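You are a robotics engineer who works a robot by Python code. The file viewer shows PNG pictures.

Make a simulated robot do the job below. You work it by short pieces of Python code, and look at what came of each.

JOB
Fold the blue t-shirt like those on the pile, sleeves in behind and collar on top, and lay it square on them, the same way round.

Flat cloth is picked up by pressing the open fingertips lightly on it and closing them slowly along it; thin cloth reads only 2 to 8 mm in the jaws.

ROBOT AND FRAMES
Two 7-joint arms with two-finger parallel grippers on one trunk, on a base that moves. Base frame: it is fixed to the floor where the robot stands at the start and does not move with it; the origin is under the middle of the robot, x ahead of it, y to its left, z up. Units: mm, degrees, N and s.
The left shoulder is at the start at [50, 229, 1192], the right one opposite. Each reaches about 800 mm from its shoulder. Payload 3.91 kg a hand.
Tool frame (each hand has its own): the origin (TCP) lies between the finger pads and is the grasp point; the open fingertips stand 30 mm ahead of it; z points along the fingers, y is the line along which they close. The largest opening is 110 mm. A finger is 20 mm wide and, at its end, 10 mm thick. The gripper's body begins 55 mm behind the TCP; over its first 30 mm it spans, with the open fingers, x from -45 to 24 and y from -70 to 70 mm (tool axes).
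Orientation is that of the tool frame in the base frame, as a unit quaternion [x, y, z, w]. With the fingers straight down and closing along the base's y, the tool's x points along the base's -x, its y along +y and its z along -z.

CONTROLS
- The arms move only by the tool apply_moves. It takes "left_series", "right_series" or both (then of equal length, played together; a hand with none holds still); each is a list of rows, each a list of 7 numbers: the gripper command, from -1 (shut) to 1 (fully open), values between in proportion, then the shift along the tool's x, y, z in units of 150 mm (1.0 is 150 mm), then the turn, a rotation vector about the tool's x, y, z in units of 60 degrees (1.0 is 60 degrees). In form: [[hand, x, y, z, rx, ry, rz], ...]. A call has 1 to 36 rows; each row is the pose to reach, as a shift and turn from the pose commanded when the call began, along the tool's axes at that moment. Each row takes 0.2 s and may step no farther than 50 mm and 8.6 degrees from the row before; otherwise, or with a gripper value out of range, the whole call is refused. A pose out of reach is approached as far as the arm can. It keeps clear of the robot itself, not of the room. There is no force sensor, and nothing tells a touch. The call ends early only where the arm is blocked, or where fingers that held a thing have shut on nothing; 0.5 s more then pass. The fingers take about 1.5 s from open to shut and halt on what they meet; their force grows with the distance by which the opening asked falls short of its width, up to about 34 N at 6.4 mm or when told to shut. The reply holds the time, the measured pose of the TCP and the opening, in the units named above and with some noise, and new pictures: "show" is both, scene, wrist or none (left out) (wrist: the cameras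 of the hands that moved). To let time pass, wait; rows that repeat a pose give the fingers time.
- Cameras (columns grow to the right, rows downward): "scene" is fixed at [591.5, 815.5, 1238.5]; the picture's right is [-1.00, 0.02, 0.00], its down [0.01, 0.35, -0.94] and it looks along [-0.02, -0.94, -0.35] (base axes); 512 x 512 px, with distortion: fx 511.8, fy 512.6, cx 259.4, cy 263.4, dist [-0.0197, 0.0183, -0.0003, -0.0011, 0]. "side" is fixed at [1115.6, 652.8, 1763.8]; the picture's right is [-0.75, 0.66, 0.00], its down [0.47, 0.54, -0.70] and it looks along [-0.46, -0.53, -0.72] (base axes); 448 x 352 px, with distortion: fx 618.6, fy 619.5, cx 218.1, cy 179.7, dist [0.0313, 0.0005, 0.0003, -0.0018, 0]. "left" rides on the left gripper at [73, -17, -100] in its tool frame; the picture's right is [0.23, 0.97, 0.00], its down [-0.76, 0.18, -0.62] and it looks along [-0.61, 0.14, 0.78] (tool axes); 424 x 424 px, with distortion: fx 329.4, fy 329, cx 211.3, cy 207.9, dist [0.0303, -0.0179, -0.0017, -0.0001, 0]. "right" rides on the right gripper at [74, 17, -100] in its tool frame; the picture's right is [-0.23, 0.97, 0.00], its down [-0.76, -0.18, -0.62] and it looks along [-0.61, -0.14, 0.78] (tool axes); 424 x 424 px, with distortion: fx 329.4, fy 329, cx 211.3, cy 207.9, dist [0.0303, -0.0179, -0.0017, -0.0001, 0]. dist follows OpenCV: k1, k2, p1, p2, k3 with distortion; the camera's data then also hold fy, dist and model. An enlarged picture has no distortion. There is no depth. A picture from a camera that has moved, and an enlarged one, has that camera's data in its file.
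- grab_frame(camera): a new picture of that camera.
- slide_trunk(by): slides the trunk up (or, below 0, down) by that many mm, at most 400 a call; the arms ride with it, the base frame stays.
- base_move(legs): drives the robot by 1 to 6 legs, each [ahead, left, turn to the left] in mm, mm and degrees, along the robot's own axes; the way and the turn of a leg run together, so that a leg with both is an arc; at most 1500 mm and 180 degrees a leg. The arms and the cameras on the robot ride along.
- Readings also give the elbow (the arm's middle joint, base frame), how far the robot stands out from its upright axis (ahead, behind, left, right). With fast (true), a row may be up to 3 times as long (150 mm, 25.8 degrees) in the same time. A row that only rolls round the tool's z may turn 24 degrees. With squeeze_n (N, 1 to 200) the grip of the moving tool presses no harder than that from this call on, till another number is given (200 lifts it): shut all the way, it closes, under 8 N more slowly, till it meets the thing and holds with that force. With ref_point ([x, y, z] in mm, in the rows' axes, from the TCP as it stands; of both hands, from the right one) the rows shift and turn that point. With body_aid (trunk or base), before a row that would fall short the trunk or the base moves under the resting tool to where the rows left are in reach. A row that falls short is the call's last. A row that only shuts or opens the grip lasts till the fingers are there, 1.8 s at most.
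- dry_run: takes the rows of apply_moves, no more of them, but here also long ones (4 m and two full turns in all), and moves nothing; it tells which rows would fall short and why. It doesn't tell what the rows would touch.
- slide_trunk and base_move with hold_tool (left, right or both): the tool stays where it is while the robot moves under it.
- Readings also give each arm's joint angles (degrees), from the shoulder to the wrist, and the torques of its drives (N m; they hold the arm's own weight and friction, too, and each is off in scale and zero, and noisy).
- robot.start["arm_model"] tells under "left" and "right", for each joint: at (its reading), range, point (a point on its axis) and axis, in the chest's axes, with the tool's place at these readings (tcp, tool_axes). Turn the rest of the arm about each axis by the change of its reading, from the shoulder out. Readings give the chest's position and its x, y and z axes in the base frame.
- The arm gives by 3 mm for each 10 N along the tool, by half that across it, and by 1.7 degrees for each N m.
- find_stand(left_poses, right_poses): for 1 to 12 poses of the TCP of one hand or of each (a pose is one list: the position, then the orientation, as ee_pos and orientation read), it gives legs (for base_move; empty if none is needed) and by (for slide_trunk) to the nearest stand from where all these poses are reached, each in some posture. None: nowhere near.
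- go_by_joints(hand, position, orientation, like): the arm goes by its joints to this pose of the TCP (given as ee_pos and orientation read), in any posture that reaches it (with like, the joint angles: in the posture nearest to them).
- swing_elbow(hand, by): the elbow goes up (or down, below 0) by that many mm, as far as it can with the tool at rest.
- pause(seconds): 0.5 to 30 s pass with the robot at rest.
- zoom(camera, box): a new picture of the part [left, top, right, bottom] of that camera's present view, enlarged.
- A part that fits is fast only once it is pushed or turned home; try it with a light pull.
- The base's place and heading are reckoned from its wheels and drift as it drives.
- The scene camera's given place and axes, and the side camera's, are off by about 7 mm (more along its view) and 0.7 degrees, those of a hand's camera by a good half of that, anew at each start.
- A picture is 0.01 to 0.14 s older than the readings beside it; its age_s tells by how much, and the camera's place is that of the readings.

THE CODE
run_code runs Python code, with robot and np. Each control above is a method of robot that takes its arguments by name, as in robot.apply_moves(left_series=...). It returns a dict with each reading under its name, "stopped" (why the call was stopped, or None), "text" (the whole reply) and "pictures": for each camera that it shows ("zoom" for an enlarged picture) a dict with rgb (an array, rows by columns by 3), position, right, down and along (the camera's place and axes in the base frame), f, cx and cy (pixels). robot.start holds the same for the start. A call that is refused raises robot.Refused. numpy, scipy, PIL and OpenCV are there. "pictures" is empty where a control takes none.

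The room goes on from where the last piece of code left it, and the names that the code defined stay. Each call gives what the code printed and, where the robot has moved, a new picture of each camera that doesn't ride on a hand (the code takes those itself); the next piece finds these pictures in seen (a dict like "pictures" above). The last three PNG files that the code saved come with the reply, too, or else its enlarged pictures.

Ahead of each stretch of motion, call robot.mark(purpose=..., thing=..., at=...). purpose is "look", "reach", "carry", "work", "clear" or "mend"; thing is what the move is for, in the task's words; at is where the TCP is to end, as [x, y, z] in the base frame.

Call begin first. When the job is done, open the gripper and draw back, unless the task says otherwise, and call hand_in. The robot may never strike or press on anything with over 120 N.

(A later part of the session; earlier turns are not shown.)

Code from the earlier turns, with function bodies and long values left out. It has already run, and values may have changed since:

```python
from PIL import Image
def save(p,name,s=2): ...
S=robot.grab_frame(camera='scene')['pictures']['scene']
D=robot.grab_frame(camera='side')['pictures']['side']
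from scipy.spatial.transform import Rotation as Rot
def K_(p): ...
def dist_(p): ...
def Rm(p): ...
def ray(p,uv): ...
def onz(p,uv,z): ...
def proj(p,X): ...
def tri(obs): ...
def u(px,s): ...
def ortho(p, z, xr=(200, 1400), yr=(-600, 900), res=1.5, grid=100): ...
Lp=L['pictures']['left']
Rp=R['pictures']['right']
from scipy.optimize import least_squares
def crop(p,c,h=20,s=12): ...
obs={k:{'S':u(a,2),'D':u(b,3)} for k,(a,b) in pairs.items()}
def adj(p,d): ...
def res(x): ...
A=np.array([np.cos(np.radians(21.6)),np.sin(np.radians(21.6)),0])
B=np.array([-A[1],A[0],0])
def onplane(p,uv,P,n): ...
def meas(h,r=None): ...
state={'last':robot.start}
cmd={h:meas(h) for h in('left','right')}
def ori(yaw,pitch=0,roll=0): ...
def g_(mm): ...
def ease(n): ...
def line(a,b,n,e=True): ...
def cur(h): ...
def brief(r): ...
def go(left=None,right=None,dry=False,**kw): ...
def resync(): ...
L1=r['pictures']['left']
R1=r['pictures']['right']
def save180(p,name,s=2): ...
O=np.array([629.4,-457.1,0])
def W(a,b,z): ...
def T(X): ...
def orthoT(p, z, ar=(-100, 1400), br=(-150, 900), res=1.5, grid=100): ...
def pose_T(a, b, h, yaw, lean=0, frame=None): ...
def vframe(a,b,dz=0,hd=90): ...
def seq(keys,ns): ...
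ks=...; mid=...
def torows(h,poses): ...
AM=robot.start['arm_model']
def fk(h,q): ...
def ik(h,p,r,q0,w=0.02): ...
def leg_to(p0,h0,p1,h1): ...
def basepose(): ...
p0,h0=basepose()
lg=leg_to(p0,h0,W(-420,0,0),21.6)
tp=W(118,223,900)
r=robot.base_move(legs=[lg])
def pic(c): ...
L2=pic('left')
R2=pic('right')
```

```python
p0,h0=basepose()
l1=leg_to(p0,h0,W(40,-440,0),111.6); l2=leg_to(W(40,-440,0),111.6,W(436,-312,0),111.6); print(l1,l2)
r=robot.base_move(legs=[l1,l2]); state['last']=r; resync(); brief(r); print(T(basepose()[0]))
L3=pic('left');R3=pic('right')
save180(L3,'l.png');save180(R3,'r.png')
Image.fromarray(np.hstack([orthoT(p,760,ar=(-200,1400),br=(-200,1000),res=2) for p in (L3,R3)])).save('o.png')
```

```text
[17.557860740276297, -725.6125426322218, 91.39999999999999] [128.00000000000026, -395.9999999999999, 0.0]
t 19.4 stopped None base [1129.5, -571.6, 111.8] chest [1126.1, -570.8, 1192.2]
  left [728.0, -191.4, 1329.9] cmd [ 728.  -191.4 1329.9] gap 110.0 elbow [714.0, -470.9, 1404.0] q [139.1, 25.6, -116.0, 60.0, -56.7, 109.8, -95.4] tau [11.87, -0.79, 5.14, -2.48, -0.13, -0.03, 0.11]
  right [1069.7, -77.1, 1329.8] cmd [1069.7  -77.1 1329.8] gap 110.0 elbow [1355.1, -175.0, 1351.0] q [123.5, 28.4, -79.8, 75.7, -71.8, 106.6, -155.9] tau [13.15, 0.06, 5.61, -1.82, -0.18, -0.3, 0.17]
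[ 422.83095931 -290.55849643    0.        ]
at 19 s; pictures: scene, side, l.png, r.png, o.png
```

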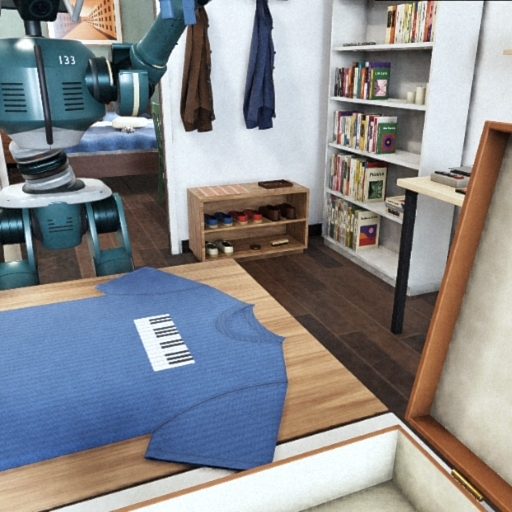

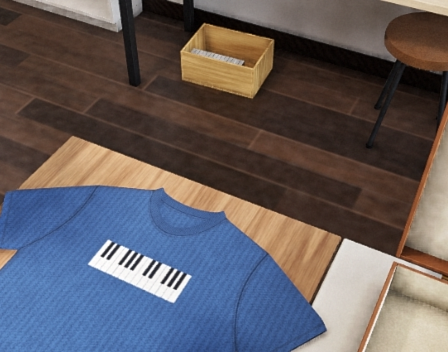

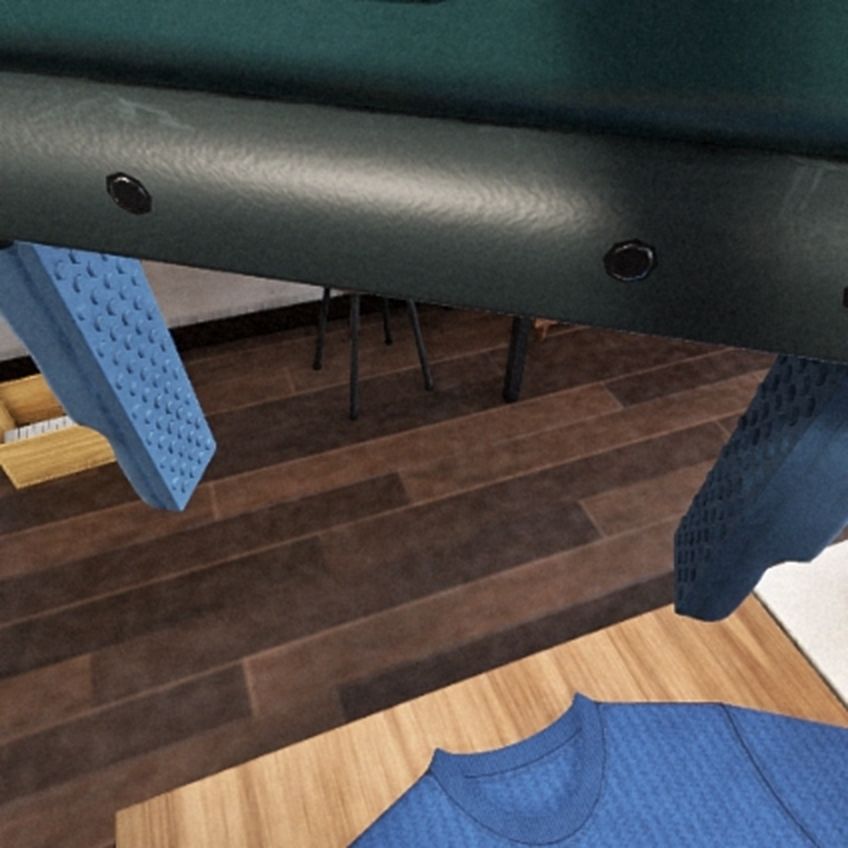

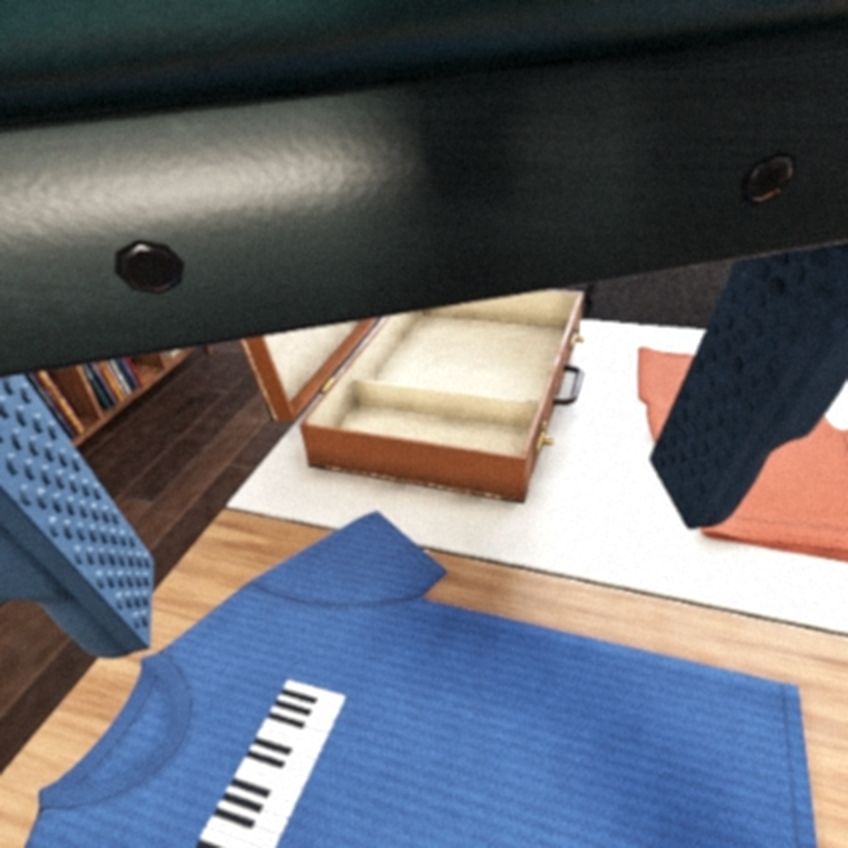

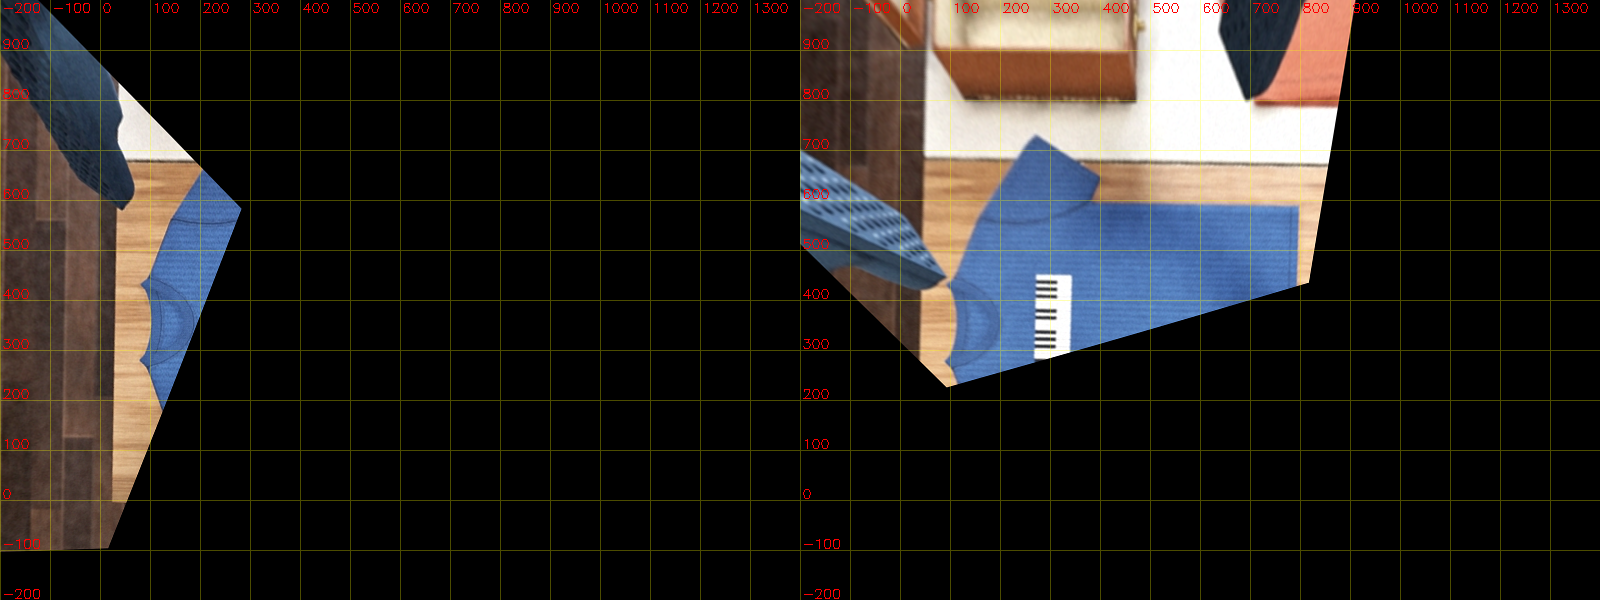

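```python
def v180(px,s=2,n=424): return (n-1-((px[0]+.5)/s-.5),n-1-((px[1]+.5)/s-.5))
OB={k:dict(v) for k,v in obs.items()}
def add(c,d,f=v180):
    for k,px in d.items(): OB.setdefault(k,{})[c]=f(px)
add('R1',dict(hemL=(267,451),hemR=(563,423),p3=(344,690),p4=(529,673),p1=(542,737),p2=(343,757),slL=(57,800),cuffL=(177,668),uaL=(215,679),uaR=(654,635),cuffR=(690,616),slR=(824,718),tabFar=(570,301)))
add('L1',dict(slL=(444,771),cuffL=(603,738),uaL=(631,790),hemL=(843,545),case=(260,799)))
add('L2',dict(tabL=(216,524),slL=(372,446),cuffL=(486,458),uaL=(489,489),shL=(331,571),collarL=(315,694),p2=(467,612),p3=(521,592),p4=(625,764),p1=(562,796)))
add('R2',dict(hemL=(171,414),hemR=(431,447),p4=(199,666),p1=(163,725),p2=(14,686),uaR=(333,669),cuffR=(375,662),slR=(411,803),tabFar=(546,324)))
add('L3',dict(tabR=(116,813),collarR=(438,749),collarL=(579,693),shL=(722,703)))
add('R3',dict(tabL=(226,507),slL=(378,511),cuffL=(446,571),uaL=(424,598),shL=(253,582),collarR=(39,793),p2=(288,680),p3=(345,695),hemL=(798,686)))
add('S',dict(cuffL=(289,913),uaL=(304,866),cuffR=(191,574),uaR=(211,589)),lambda p:u(p,2))
CAM={'S':(S,'S',None),'D':(D,'D',None),'L':(Lp,'left',0),'R':(Rp,'right',0),'L1':(L1,'left',0),'R1':(R1,'right',0),'L2':(L2,'left',1),'R2':(R2,'right',1),'L3':(L3,'left',2),'R3':(R3,'right',2)}
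def toT(p,fr):
    Of,ang=fr; M=Rot.from_euler('z',-ang,degrees=True).as_matrix(); q=dict(p)
    q['position']=M@(np.array(p['position'])-np.array([Of[0],Of[1],0]))
    for k in('right','down','along'): q[k]=M@np.array(p[k])
    return q
def adjc(p,d):   # correction in the camera's own axes
    M=Rm(p).T; return adj(p,np.r_[M@d[:3],M@d[3:]])
def bundle(nst,x0=None,show=True):
    nm=list(OB); hc=[c for c in CAM if CAM[c][2] is not None]
    n0=24+3*nst+1; n1=n0+3*len(hc)
    def cams_(x):
        out={}
        for c,(p,kind,st) in CAM.items():
            if st is None: i=0 if kind=='S' else 6; out[c]=toT(adj(p,x[i:i+6]),(x[24:26],x[26]))
            else:
                i=12 if kind=='left' else 18; j=n0+3*hc.index(c)
                out[c]=toT(adj(adjc(p,x[i:i+6]),np.r_[x[j:j+3],0,0,0]),(x[24+3*st:26+3*st],x[26+3*st]))
        return out
    def res(x):
        cs=cams_(x); P=x[n1:].reshape(-1,3); r=[]; zt=x[n0-1]
        for c in cs:
            js=[j for j,k in enumerate(nm) if c in OB[k]]
            if js: r+=list(((proj(cs[c],P[js])-np.array([OB[nm[j]][c] for j in js]))/0.7).ravel())
        for j,k in enumerate(nm):
            if k!='case' and not k.startswith('pile'): r.append((P[j,2]-zt-(0 if k.startswith('tab') else 3))/1.5)
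        g=lambda k:P[nm.index(k)]
        r+=[g('tabR')[0]/.3,g('tabR')[1]/.3,g('tabL')[0]/.5,g('tabFar')[1]/1]
        for i,(a,b) in enumerate([(7,.7),(7,.7),(4,.4),(4,.4)]): r+=list(x[6*i:6*i+3]/a)+list(x[6*i+3:6*i+6]/b)
        r+=list(x[n0:n1]/1.5)
        return np.array(r)
    x=np.r_[np.zeros(24),np.tile([629.4,-457.1,21.6],nst),757,np.zeros(3*len(hc))]
    if x0 is not None: x[24:24+3*nst]=np.ravel(x0)
    cs=cams_(np.r_[x]); P0=[onz(cs[list(OB[k])[0]],list(OB[k].values())[0],760 if not k.startswith('pile') else 790) for k in nm]
    s=least_squares(res,np.r_[x,np.ravel(P0)],loss='soft_l1'); x=s.x
    out=dict(x=x,cams=cams_(x),P={k:x[n1:].reshape(-1,3)[j] for j,k in enumerate(nm)},fr=[(x[24+3*i:26+3*i],x[26+3*i]) for i in range(nst)],zt=x[n0-1],he={'left':x[12:18],'right':x[18:24]},fx={'scene':x[0:6],'side':x[6:12]})
    if show:
        print('cost',s.cost,'zt',out['zt'],'+-',np.sqrt(np.linalg.inv(s.jac.T@s.jac)[n0-1,n0-1])); print(x[:24].reshape(4,6).round(2)); print(out['fr'])
        for k,v in out['P'].items(): print(k,v.round(1))
    return out
BA=bundle(3)
```

```text
cost 49.75990144378292 zt 751.4216141147825 +- 5.5152925432385445
[[ 0.09 11.46 -7.29  0.48  0.47 -0.24]
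 [ 0.35 -4.77  2.03 -0.11 -0.04 -0.06]
 [-2.1   2.35 -2.99 -0.02  0.1   0.4 ]
 [ 2.83 -2.91 11.85  0.03  0.47  0.41]]
[(array([ 632.68696343, -453.44299187]), np.float64(21.391319595728003)), (array([ 635.25171317, -459.2605308 ]), np.float64(21.11282117991926)), (array([ 648.91027238, -457.76845676]), np.float64(20.560760330174485))]
collarR [ 53.9 289.8 754. ]
collarL [ 54.4 444.4 754.4]
shL [113.7 577.4 754. ]
shR [115.3 158.6 754.5]
p1 [235.4 267.6 755.2]
p2 [236.1 466.3 755.6]
p3 [305.3 466.3 755.2]
p4 [306.7 267.7 755. ]
tabR [ -0.  -0. 751.]
tabL [  0.  696.9 750. ]
case [ 84.6 816.7 837.2]
slL [225.7 746.2 752.4]
hemL [750.4 603.8 759.1]
hemR [755.8 121.7 754.2]
cuffL [359.  661.2 755.1]
uaL [340.9 615.8 752.7]
uaR [341.3 117.8 753.2]
cuffR [358.9  72.  755.3]
slR [226.9 -10.  754.2]
tabFar [1209.5    0.   751.5]
at 19 s; pictures: none, as the robot has not moved
```

```python
FR=BA['fr'][2]; ZT=754.
def frame(): return (np.array([FR[0][0],FR[0][1],0.]),FR[1])
def PT(a,b,h,yaw,lean=0,gap=110): return (*pose_T(a,b,h,yaw,lean,frame()),g_(gap))
def tipT(h,r=None):
    p,rr=meas(h,r); t=p+30*rr.apply([0,0,1]); M=Rot.from_euler('z',-FR[1],degrees=True)
    return M.apply(t-np.array([FR[0][0],FR[0][1],ZT]))
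def camT(p,h): return toT(adjc(p,BA['he'][h]),FR)
def fixT(p,c): return toT(adj(p,BA['fx'][c]),BA['fr'][0])
def top(p,z,ar=(-50,1250),br=(-100,800),res=1.2,grid=100):
    global O,A,B
    sv=(O,A,B); O,A,B=np.zeros(3),np.array([1.,0,0]),np.array([0,1.,0])
    try: return orthoT(p,z,ar,br,res,grid)
    finally: O,A,B=sv
def mark(purpose,thing,pose): robot.mark(purpose=purpose,thing=thing,at=[round(float(v),1) for v in pose[0]])
print(tipT('left'),tipT('right'))
lp=line(cur('left'),PT(150,229,300,85),11); rp=line(cur('right'),PT(690,229,370,-80),11)
go(lp,rp,dry=True)
mark('reach','blue t-shirt (near fold line)',PT(735,229,0,90))
r=go(lp,rp,fast=True,show='wrist')
L4=r['pictures']['left'];R4=r['pictures']['right']
save180(L4,'l.png');save180(R4,'r.png')
zp=robot.zoom(camera='right',box=[60,0,340,280])['pictures']['zoom']
Image.fromarray(top(camT(zp,'right'),789,ar=(700,1300),br=(-50,550),res=.6)).save('o.png')
```

```text
[165.41760468 223.14948042 546.0184075 ] [523.43491922 215.62769316 546.93550341]
every row is in reach
t 22.1 stopped None base [1129.7, -571.5, 111.8] chest [1126.4, -570.3, 1192.6]
  left [709.8, -191.1, 1083.8] cmd [ 708.9 -190.7 1084. ] gap 110.0 elbow [640.1, -479.8, 1315.1] q [122.3, 40.8, -123.3, 88.7, -65.5, 80.7, -57.5] tau [13.47, -1.07, 7.09, -1.96, -0.03, 0.08, 0.01]
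  right [1215.3, -0.7, 1153.5] cmd [ 1.2145e+03 -1.0000e+00  1.1540e+03] gap 110.0 elbow [1454.2, -172.0, 1279.0] q [114.1, 49.3, -98.0, 85.3, -75.2, 101.5, -62.3] tau [13.62, -1.83, 6.93, -0.93, -0.04, -0.02, 0.11]
[]
at 22 s; pictures: scene, side, l.png, r.png, o.png
```

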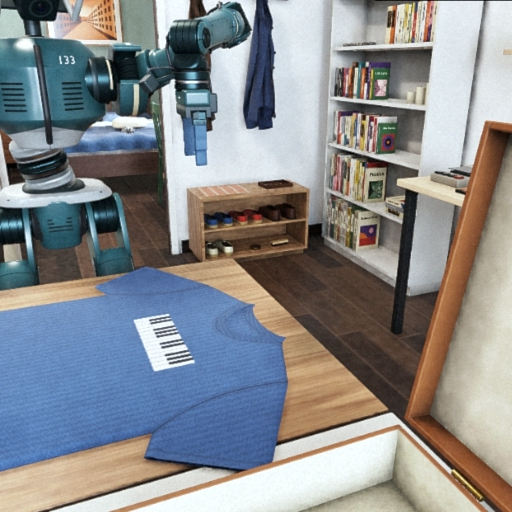

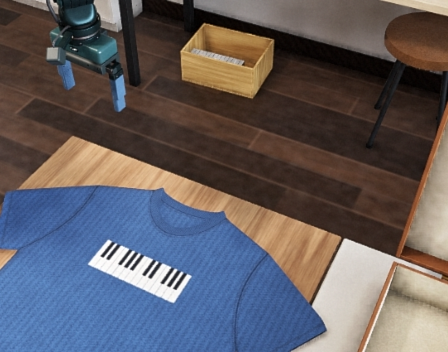

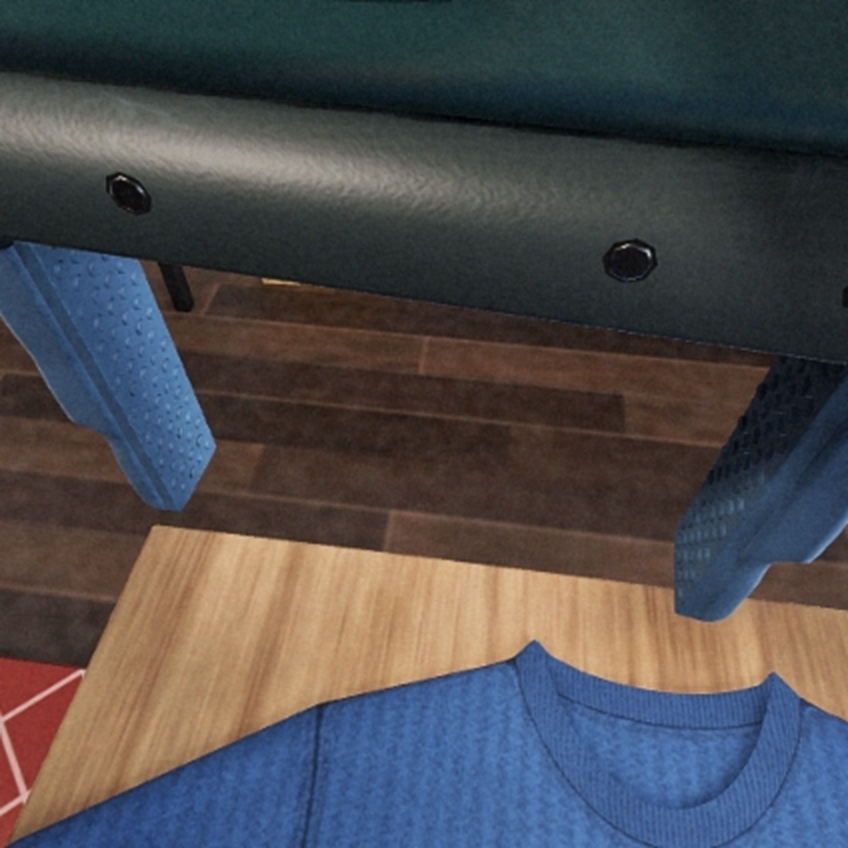

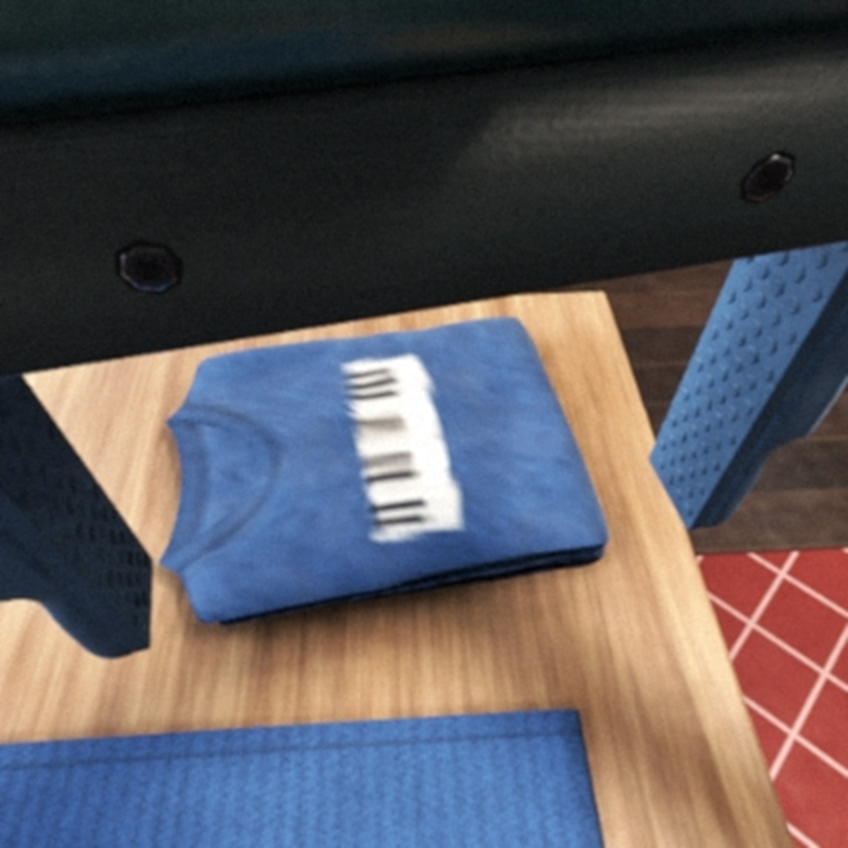

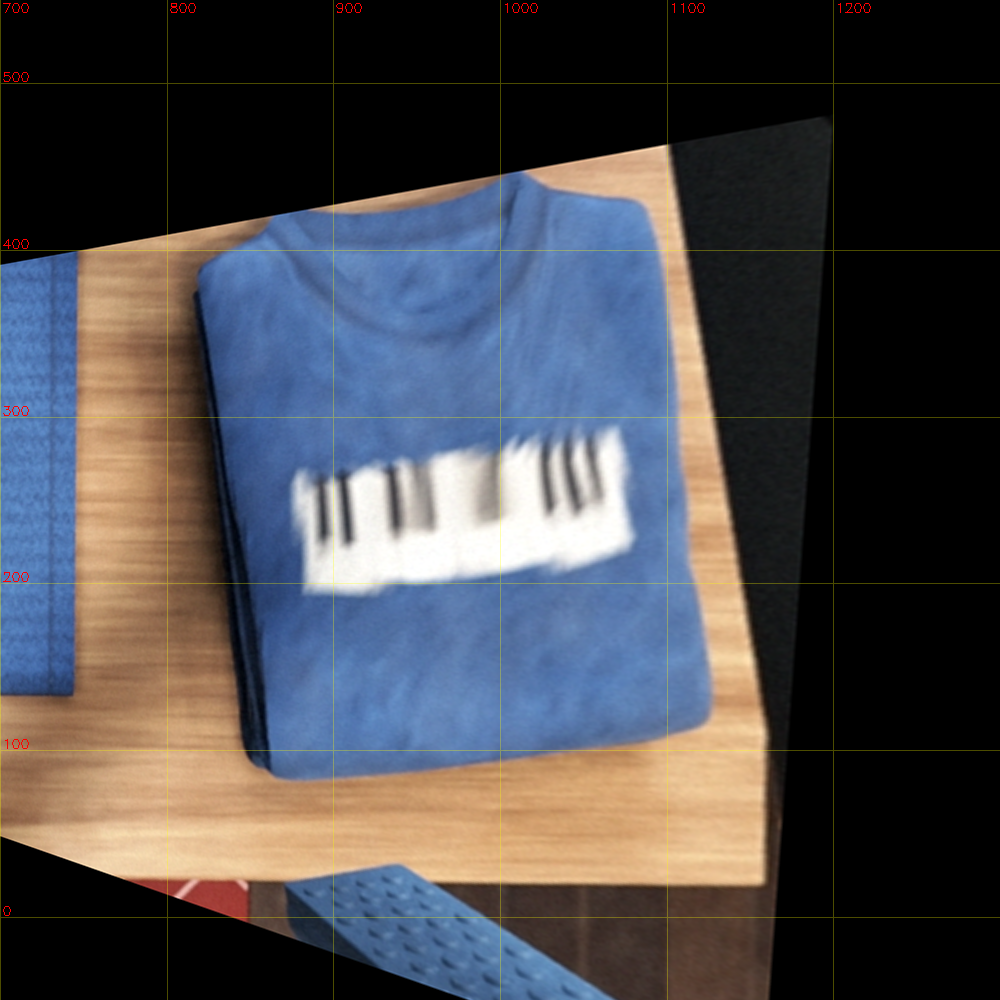

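```python
CAM['L4']=(L4,'left',2);CAM['R4']=(R4,'right',2)
add('R4',dict(hemR=(579,710),tabFar=(604,292)))
add('L4',dict(tabR=(155,525),collarR=(535,640),collarL=(775,672),shR=(321,705)))
BA=bundle(3); FR=BA['fr'][2]
def pathT(k0,k1,n,e=True):
    s=ease(n) if e else np.arange(1,n+1)/n
    return [PT(*(np.array(k0,float)*(1-t)+np.array(k1,float)*t)) for t in s]
print(tipT('left'),tipT('right'))
lp=pathT((150,229,300,85,0,110),(119,229,45,90,0,60),12); rp=pathT((690,229,370,-80,0,110),(738,229,45,-270,0,60),12)
go(lp,rp,dry=True)
r=go(lp,rp,fast=True,show='wrist')
L5=r['pictures']['left'];R5=r['pictures']['right']
save180(L5,'l.png');save180(R5,'r.png')
```

```text
cost 52.5494842496961 zt 749.9539764021005 +- 4.553122193390387
[[-0.65 12.56 -7.9   0.49  0.47 -0.14]
 [ 0.37 -3.69  2.44 -0.08 -0.06  0.03]
 [-2.67  0.76 -3.26 -0.14  0.19  0.36]
 [ 1.64 -1.7  13.39  0.15  0.61  0.38]]
[(array([ 634.59152829, -453.23836032]), np.float64(21.542487534696228)), (array([ 635.6567296 , -458.56028942]), np.float64(21.206218466701447)), (array([ 648.15680767, -458.58506377]), np.float64(20.66149853486746))]
collarR [ 53.8 289.9 752.6]
collarL [ 54.1 444.1 752.8]
shL [113.8 577.7 752.6]
shR [114.1 157.9 752.9]
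p1 [235.3 267.3 753.7]
p2 [236.2 466.3 754.3]
p3 [305.5 466.3 753.8]
p4 [306.7 267.3 753.5]
tabR [ -0.   -0.  749.5]
tabL [  0.  697.4 748.6]
case [ 84.8 817.2 835.9]
slL [226.1 746.6 751.2]
hemL [751.4 604.8 756.7]
hemR [754.9 122.2 752.7]
cuffL [359.5 661.4 753.7]
uaL [341.3 616.  751.4]
uaR [341.3 117.5 751.8]
cuffR [358.8  71.7 753.8]
slR [226.9 -10.4 752.7]
tabFar [1203.5    0.   750.2]
[152.04606755 228.47174484 299.80005998] [692.22829557 228.32021163 369.5       ]
every row is in reach
t 25.2 stopped None base [1129.7, -571.5, 111.8] chest [1126.6, -570.5, 1191.1]
  left [679.4, -202.3, 828.7] cmd [ 678.7 -202.3  829. ] gap 59.4 elbow [629.2, -450.1, 1180.8] q [90.1, 40.6, -123.8, 80.3, -83.2, 57.0, -53.4] tau [14.09, 0.39, 6.31, -0.24, -0.09, 0.03, 0.07]
  right [1257.9, 16.4, 828.6] cmd [1257.9   16.1  829. ] gap 59.7 elbow [1452.0, -158.9, 1167.0] q [85.8, 49.9, -116.5, 80.5, -87.7, 60.4, 121.7] tau [14.02, 2.07, 6.06, -0.2, -0.02, 0.06, 0.2]
[]
at 25 s; pictures: scene, side, l.png, r.png
```

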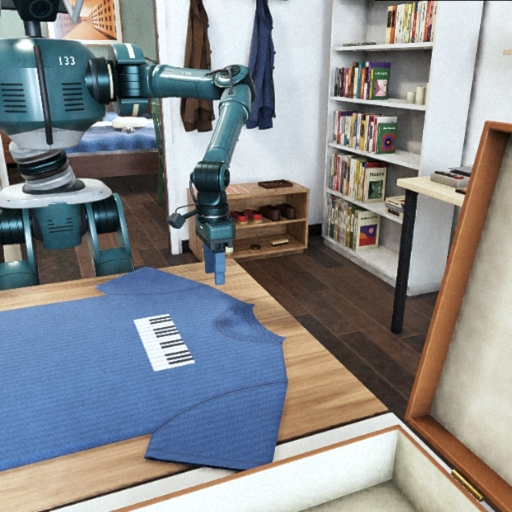

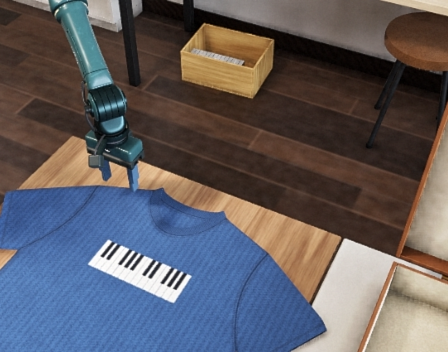

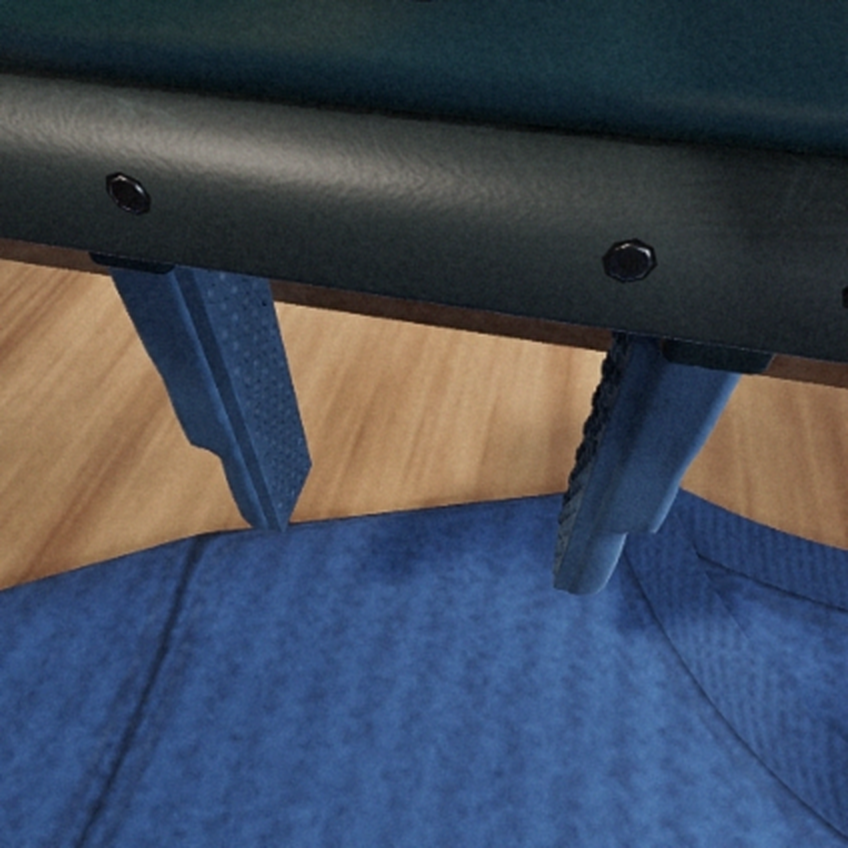

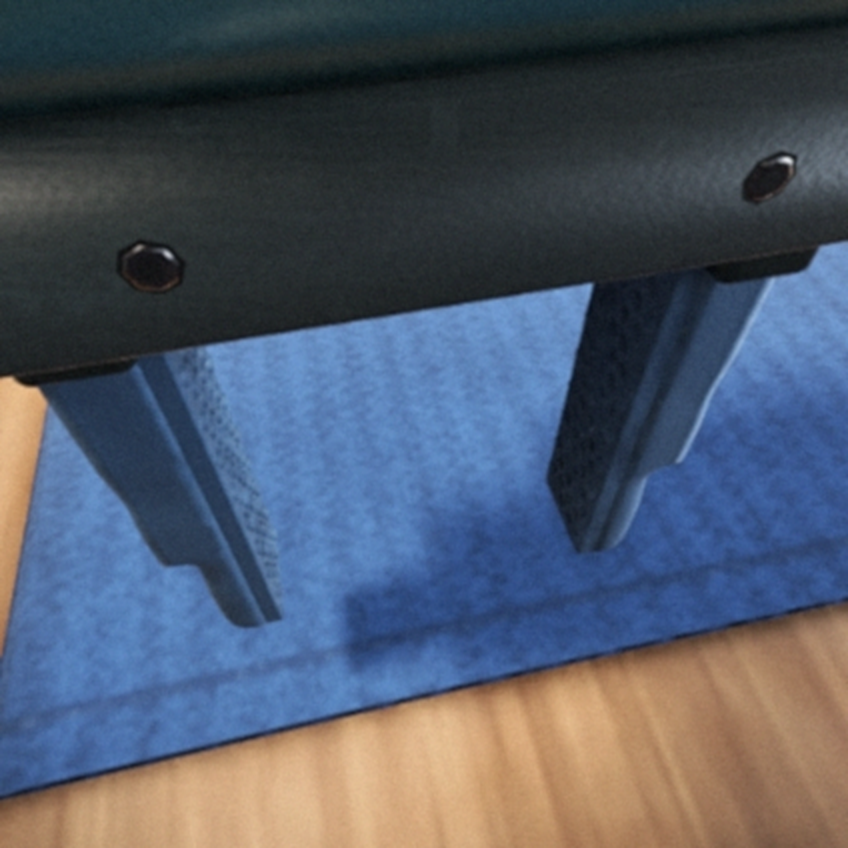

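```python
TIP={'left':[((-10,55,30),(215,452)),((10,55,30),(180,510)),((-10,-55,30),(675,540)),((10,-55,30),(676,613)),((-10,29.7,30),(311,466)),((10,29.7,30),(286,528)),((10,-29.7,30),(553,588))],
'right':[((-10,55,30),(152,560)),((10,55,30),(149,647)),((-10,-55,30),(649,461)),((10,-55,30),(690,528)),((10,29.85,30),(282,619)),((-10,-29.85,30),(547,478)),((10,-29.85,30),(579,551))]}
def camtool(p,h):
    t,rr=meas(h); q=dict(p); q['position']=rr.inv().apply(np.array(p['position'])-t)
    for k in('right','down','along'): q[k]=rr.inv().apply(np.array(p[k]))
    return q
CT={'left':camtool(L5,'left'),'right':camtool(R5,'right')}
for h in CT:
    P=np.array([a for a,b in TIP[h]],float); U=np.array([v180(b) for a,b in TIP[h]])
    print(h,CT[h]['position'].round(1)); print((proj(CT[h],P)-U).round(1).tolist())
    s=least_squares(lambda d:np.r_[((proj(adjc(CT[h],d),P)-U)/1).ravel(),d[:3]/4,d[3:]/.4],np.zeros(6)); print(s.x.round(2),s.fun[:-6].round(1))
print(tipT('left'),tipT('right'))
zs=robot.zoom(camera='scene',box=[170,230,270,330])['pictures']['zoom']; save(zs,'z1.png',2)
zd=robot.zoom(camera='side',box=[70,140,180,226])['pictures']['zoom']; save(zd,'z2.png',2)
```

```text
left [  74.3  -17.  -100.5]
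[[-1.3, 2.2], [-0.4, -2.8], [0.1, 1.7], [0.2, -3.9], [-2.0, -0.1], [0.2, -4.7], [0.7, -2.9]]
[ 0.24 -1.8  -0.08 -0.41 -0.15  0.04] [-0.9  3.4  0.  -1.4  0.4  3.4  0.3 -1.8 -1.6  1.1  0.5 -3.2  0.9 -1.1]
right [  74.2   17.3 -100.6]
[[-11.5, 10.9], [-12.7, 12.3], [8.5, 6.4], [10.5, 5.8], [-7.8, 11.8], [5.9, 5.4], [7.1, 6.4]]
[-0.27  0.6  12.03 -0.37  0.08  0.1 ] [-0.1  2.2 -0.1 -1.3  0.2  2.4 -0.3 -1.3 -1.6 -0.1  1.4  0.6  0.8 -2. ]
[119.68973009 228.58935122  44.7005996 ] [738.181005   229.27833635  44.60005998]
at 25 s; pictures: z1.png, z2.png
```

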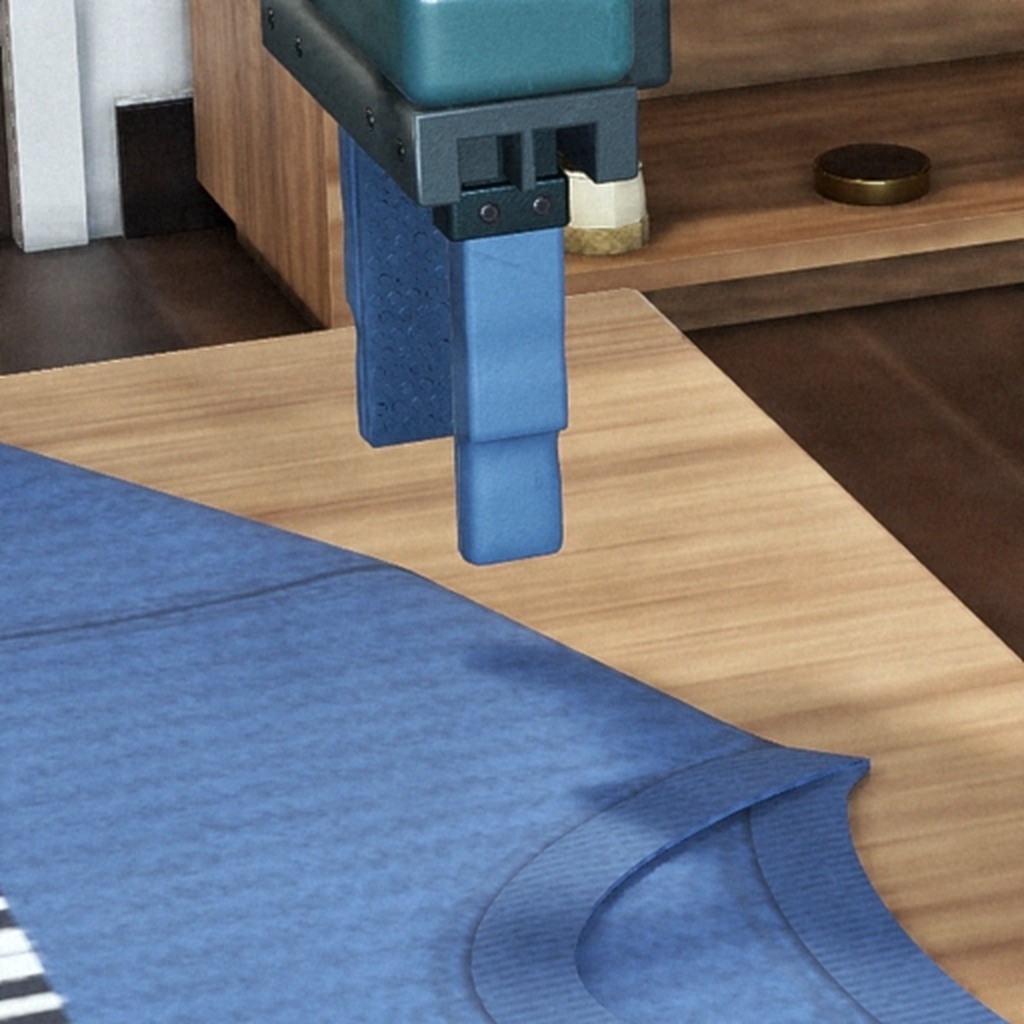

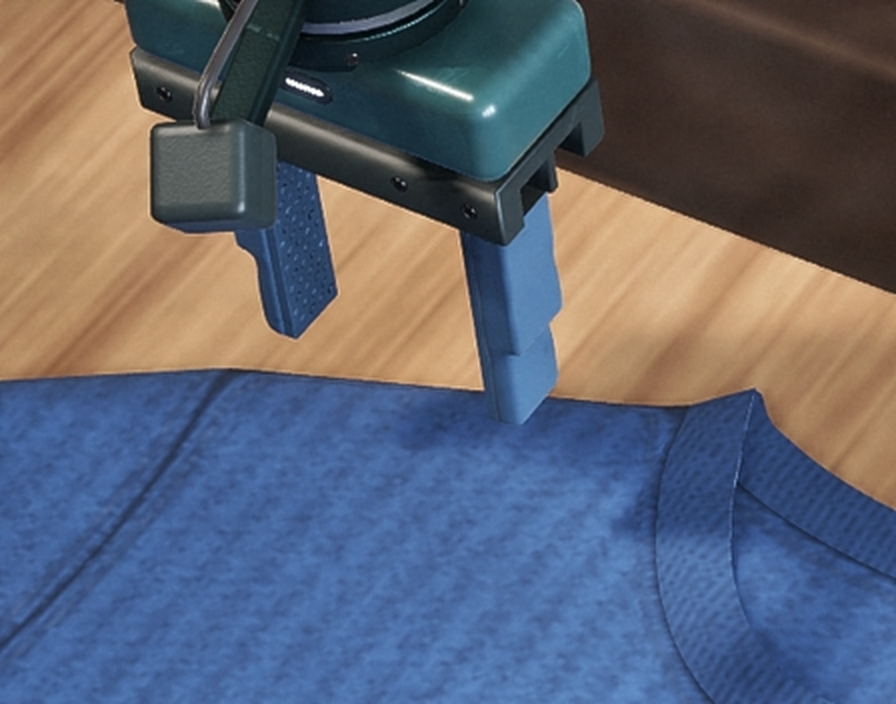

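```python
HE={}
for h in CT:
    P=np.array([a for a,b in TIP[h]],float); P[:,0]*=.85; U=np.array([v180(b) for a,b in TIP[h]])
    s=least_squares(lambda d:np.r_[((proj(adjc(CT[h],d),P)-U)/1).ravel(),d[:3]/4,(d[3:]-BA['he'][h][3:])/.15],np.zeros(6)); print(h,s.x.round(2),s.fun[:-6].round(1)); HE[h]=s.x
X,e=tri([(fixT(zs,'scene'),u((514,559),2)),(fixT(zd,'side'),u((537,408),2))]); print('tip',X,e)
X,e=tri([(fixT(zs,'scene'),u((397,568),2)),(fixT(zd,'side'),u((232,369),2))]); print('shR',X,e)
X,e=tri([(fixT(zs,'scene'),u((868,759),2)),(fixT(zd,'side'),u((755,389),2))]); print('collarR',X,e)
def camT(p,h): return toT(adjc(p,HE[h]),FR)
print('shR left cam',tri([(camT(L5,'left'),v180((200,537))),(camT(L4,'left'),v180((321,705))),(camT(L2,'left'),v180((0,0)))][:2]))
for z in(750,753,756):
    print(z,'shR',onz(camT(L5,'left'),v180((200,537)),z).round(1),onz(camT(L4,'left'),v180((321,705)),z).round(1))
    print('  hem R5',[onz(camT(R5,'right'),v180(p),z).round(1)[:2] for p in[(0,797),(847,600),(47,405),(2,660)]],'R4',[onz(camT(R4,'right'),v180(p),z).round(1)[:2] for p in[(579,710),(0,744),(604,847)]])
```

```text
left [-0.88 -0.85  0.95 -0.12  0.2   0.25] [ 1.1  0.4 -0.7  0.4 -0.4  0.1 -0.3  0.7 -0.1 -1.9  0.  -1.2  0.4  1.3]
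right [-1.65  2.14 12.97  0.16  0.58  0.36] [ 0.4 -2.4  0.2  0.8 -2.1 -0.1  0.4  1.3 -0.8  2.1 -0.  -2.4  1.8  0.5]
tip [123.01482441 269.31844265 800.99839583] [0.9, 0.9]
shR [113.55391445 156.88108129 752.27794703] [0.1, 0.1]
collarR [ 52.78646135 290.07760674 752.60048367] [0.7, 0.7]
shR left cam (array([111.863174  , 155.53989475, 750.26932154]), [0.5, 0.5])
750 shR [111.3 155.6 750. ] [112.2 155.2 750. ]
  hem R5 [array([752.3, 125.7]), array([755. , 341.6]), array([630. , 121.8]), array([719.1, 121. ])] R4 [array([758.3, 117.8]), array([762.6, 523.5]), array([676.2, 119.3])]
753 shR [112.7 157.2 753. ] [113.  155.8 753. ]
  hem R5 [array([753.2, 127.2]), array([755.8, 339.4]), array([633. , 123.4]), array([720.5, 122.6])] R4 [array([757.5, 118.5]), array([761.7, 521.7]), array([675.9, 120. ])]
756 shR [114.1 158.7 756. ] [113.8 156.4 756. ]
  hem R5 [array([754.1, 128.8]), array([756.7, 337.2]), array([636.1, 125.1]), array([722. , 124.3])] R4 [array([756.7, 119.2]), array([760.9, 519.9]), array([675.6, 120.7])]
at 25 s; pictures: none, as the robot has not moved
```

```python
ZT=750.
def tips(): print('tips',tipT('left').round(1),tipT('right').round(1))
tips()
hs=[38,24,13,6,2.5,1,1]
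lp=[PT(116 if i else 117.5,229,h,90,0,60) for i,h in enumerate(hs)]; rp=[PT(738,229,h,90,0,60) for h in hs]
r=go(lp,rp,show='wrist'); tips()
def both(r,name='w.png',s=2):
    P=r['pictures'] if 'pictures' in r else r
    im=np.hstack([P[h]['rgb'][::-1,::-1] for h in('left','right') if h in P]); Image.fromarray(im).resize((im.shape[1]*s,im.shape[0]*s),Image.LANCZOS).save(name)
both(r)
zs=robot.zoom(camera='scene',box=[180,255,265,340])['pictures']['zoom']; save(zs,'z1.png',2)
```

```text
tips [119.7 228.6  48.7] [738.2 229.3  48.6]
t 26.7 stopped None base [1129.7, -571.5, 111.8] chest [1126.7, -571.9, 1191.2]
  left [676.6, -204.0, 782.0] cmd [ 675.9 -203.4  781. ] gap 59.4 elbow [637.9, -440.2, 1152.1] q [83.6, 37.9, -123.6, 74.0, -83.9, 52.8, -55.4] tau [13.12, 1.61, 5.57, 0.11, -0.13, -0.13, 0.1]
  right [1258.2, 16.6, 786.5] cmd [1257.9   16.1  781. ] gap 59.7 elbow [1437.8, -155.9, 1143.0] q [80.0, 46.6, -116.3, 74.7, -88.0, 55.9, 120.1] tau [9.45, 1.0, 3.63, -0.13, -0.26, -0.7, 0.17]
[]
tips [116.5 228.    2. ] [738.5 229.4   6.5]
at 27 s; pictures: scene, side, w.png, z1.png
```

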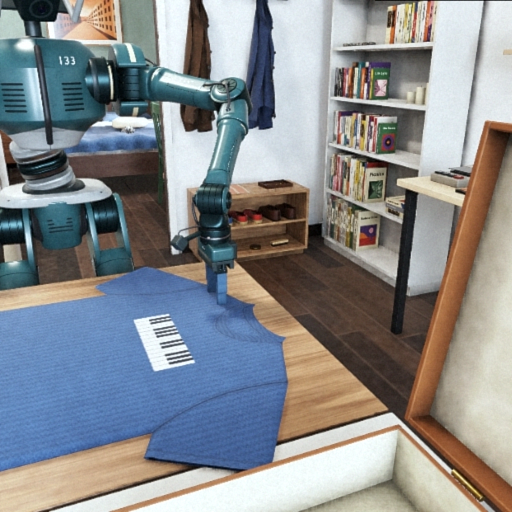

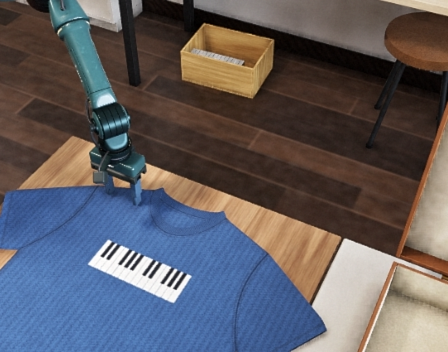

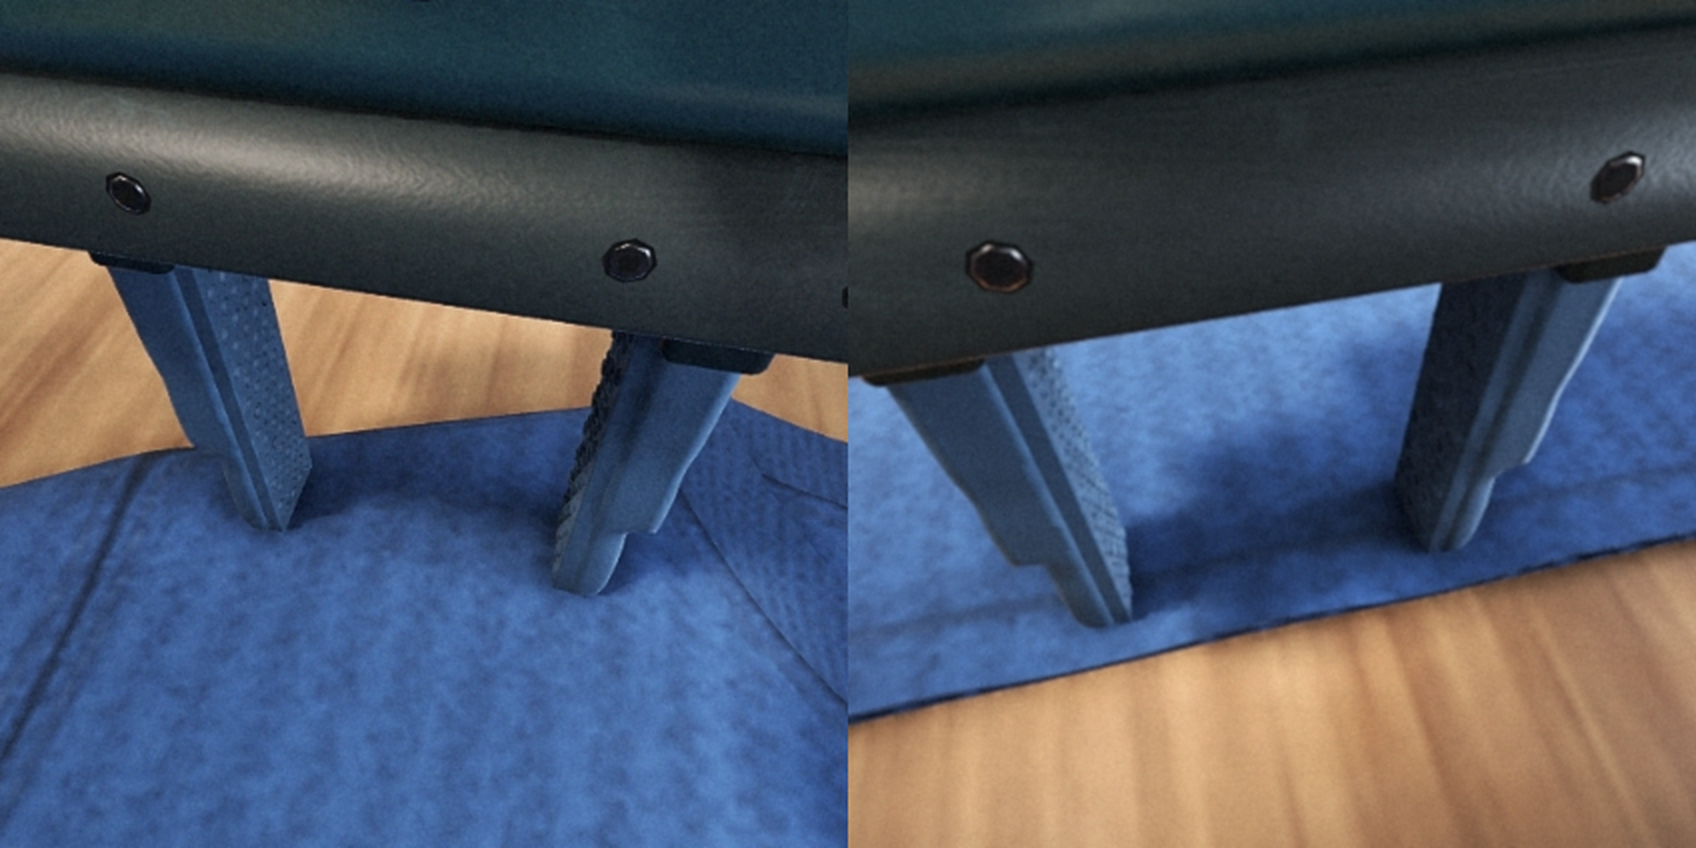

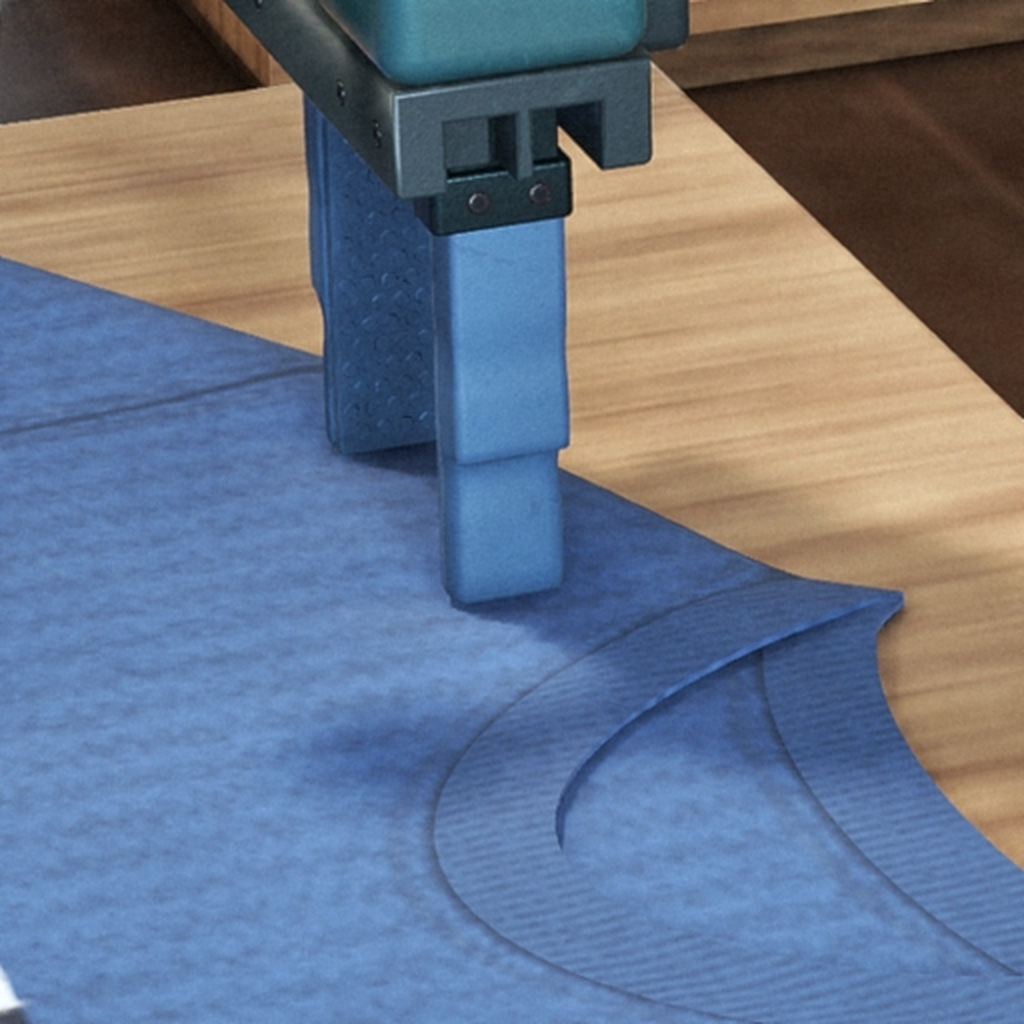

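```python
HC={'left':2.0,'right':6.5}
gaps=[60,54,48,42,36,30,24,18,12,0,0,0]
mark('work','blue t-shirt (pinch the near fold line)',PT(738,229,4.5,90))
lp=[PT(116,229,0,90,0,g) for g in gaps]; rp=[PT(738,229,4.5,90,0,g) for g in gaps]
r=go(lp,rp,show='wrist'); tips(); both(r)
zs=robot.zoom(camera='scene',box=[180,255,265,340])['pictures']['zoom']; save(zs,'z1.png',2)
zr=robot.zoom(camera='right',box=[140,70,280,210])['pictures']['zoom']; save180(zr,'z2.png',2)
```

```text
t 36.3 stopped None base [1129.7, -571.5, 111.8] chest [1126.7, -571.0, 1192.1]
  left [676.7, -204.1, 781.7] cmd [ 675.9 -203.4  780. ] gap 5.5 elbow [636.8, -438.8, 1153.8] q [84.0, 37.9, -124.6, 74.3, -83.5, 51.8, -55.3] tau [12.79, 1.83, 4.77, -0.63, -0.18, 0.17, 0.11]
  right [1257.9, 16.0, 787.1] cmd [1257.9   16.1  784.5] gap 4.2 elbow [1439.1, -156.0, 1143.9] q [80.0, 46.9, -116.2, 75.3, -88.5, 55.7, 120.5] tau [11.74, 2.5, 4.37, -0.54, -0.19, 0.03, 0.16]
[]
tips [116.6 228.1   1.7] [738.  229.    7.1]
at 36 s; pictures: scene, side, w.png, z1.png, z2.png
```

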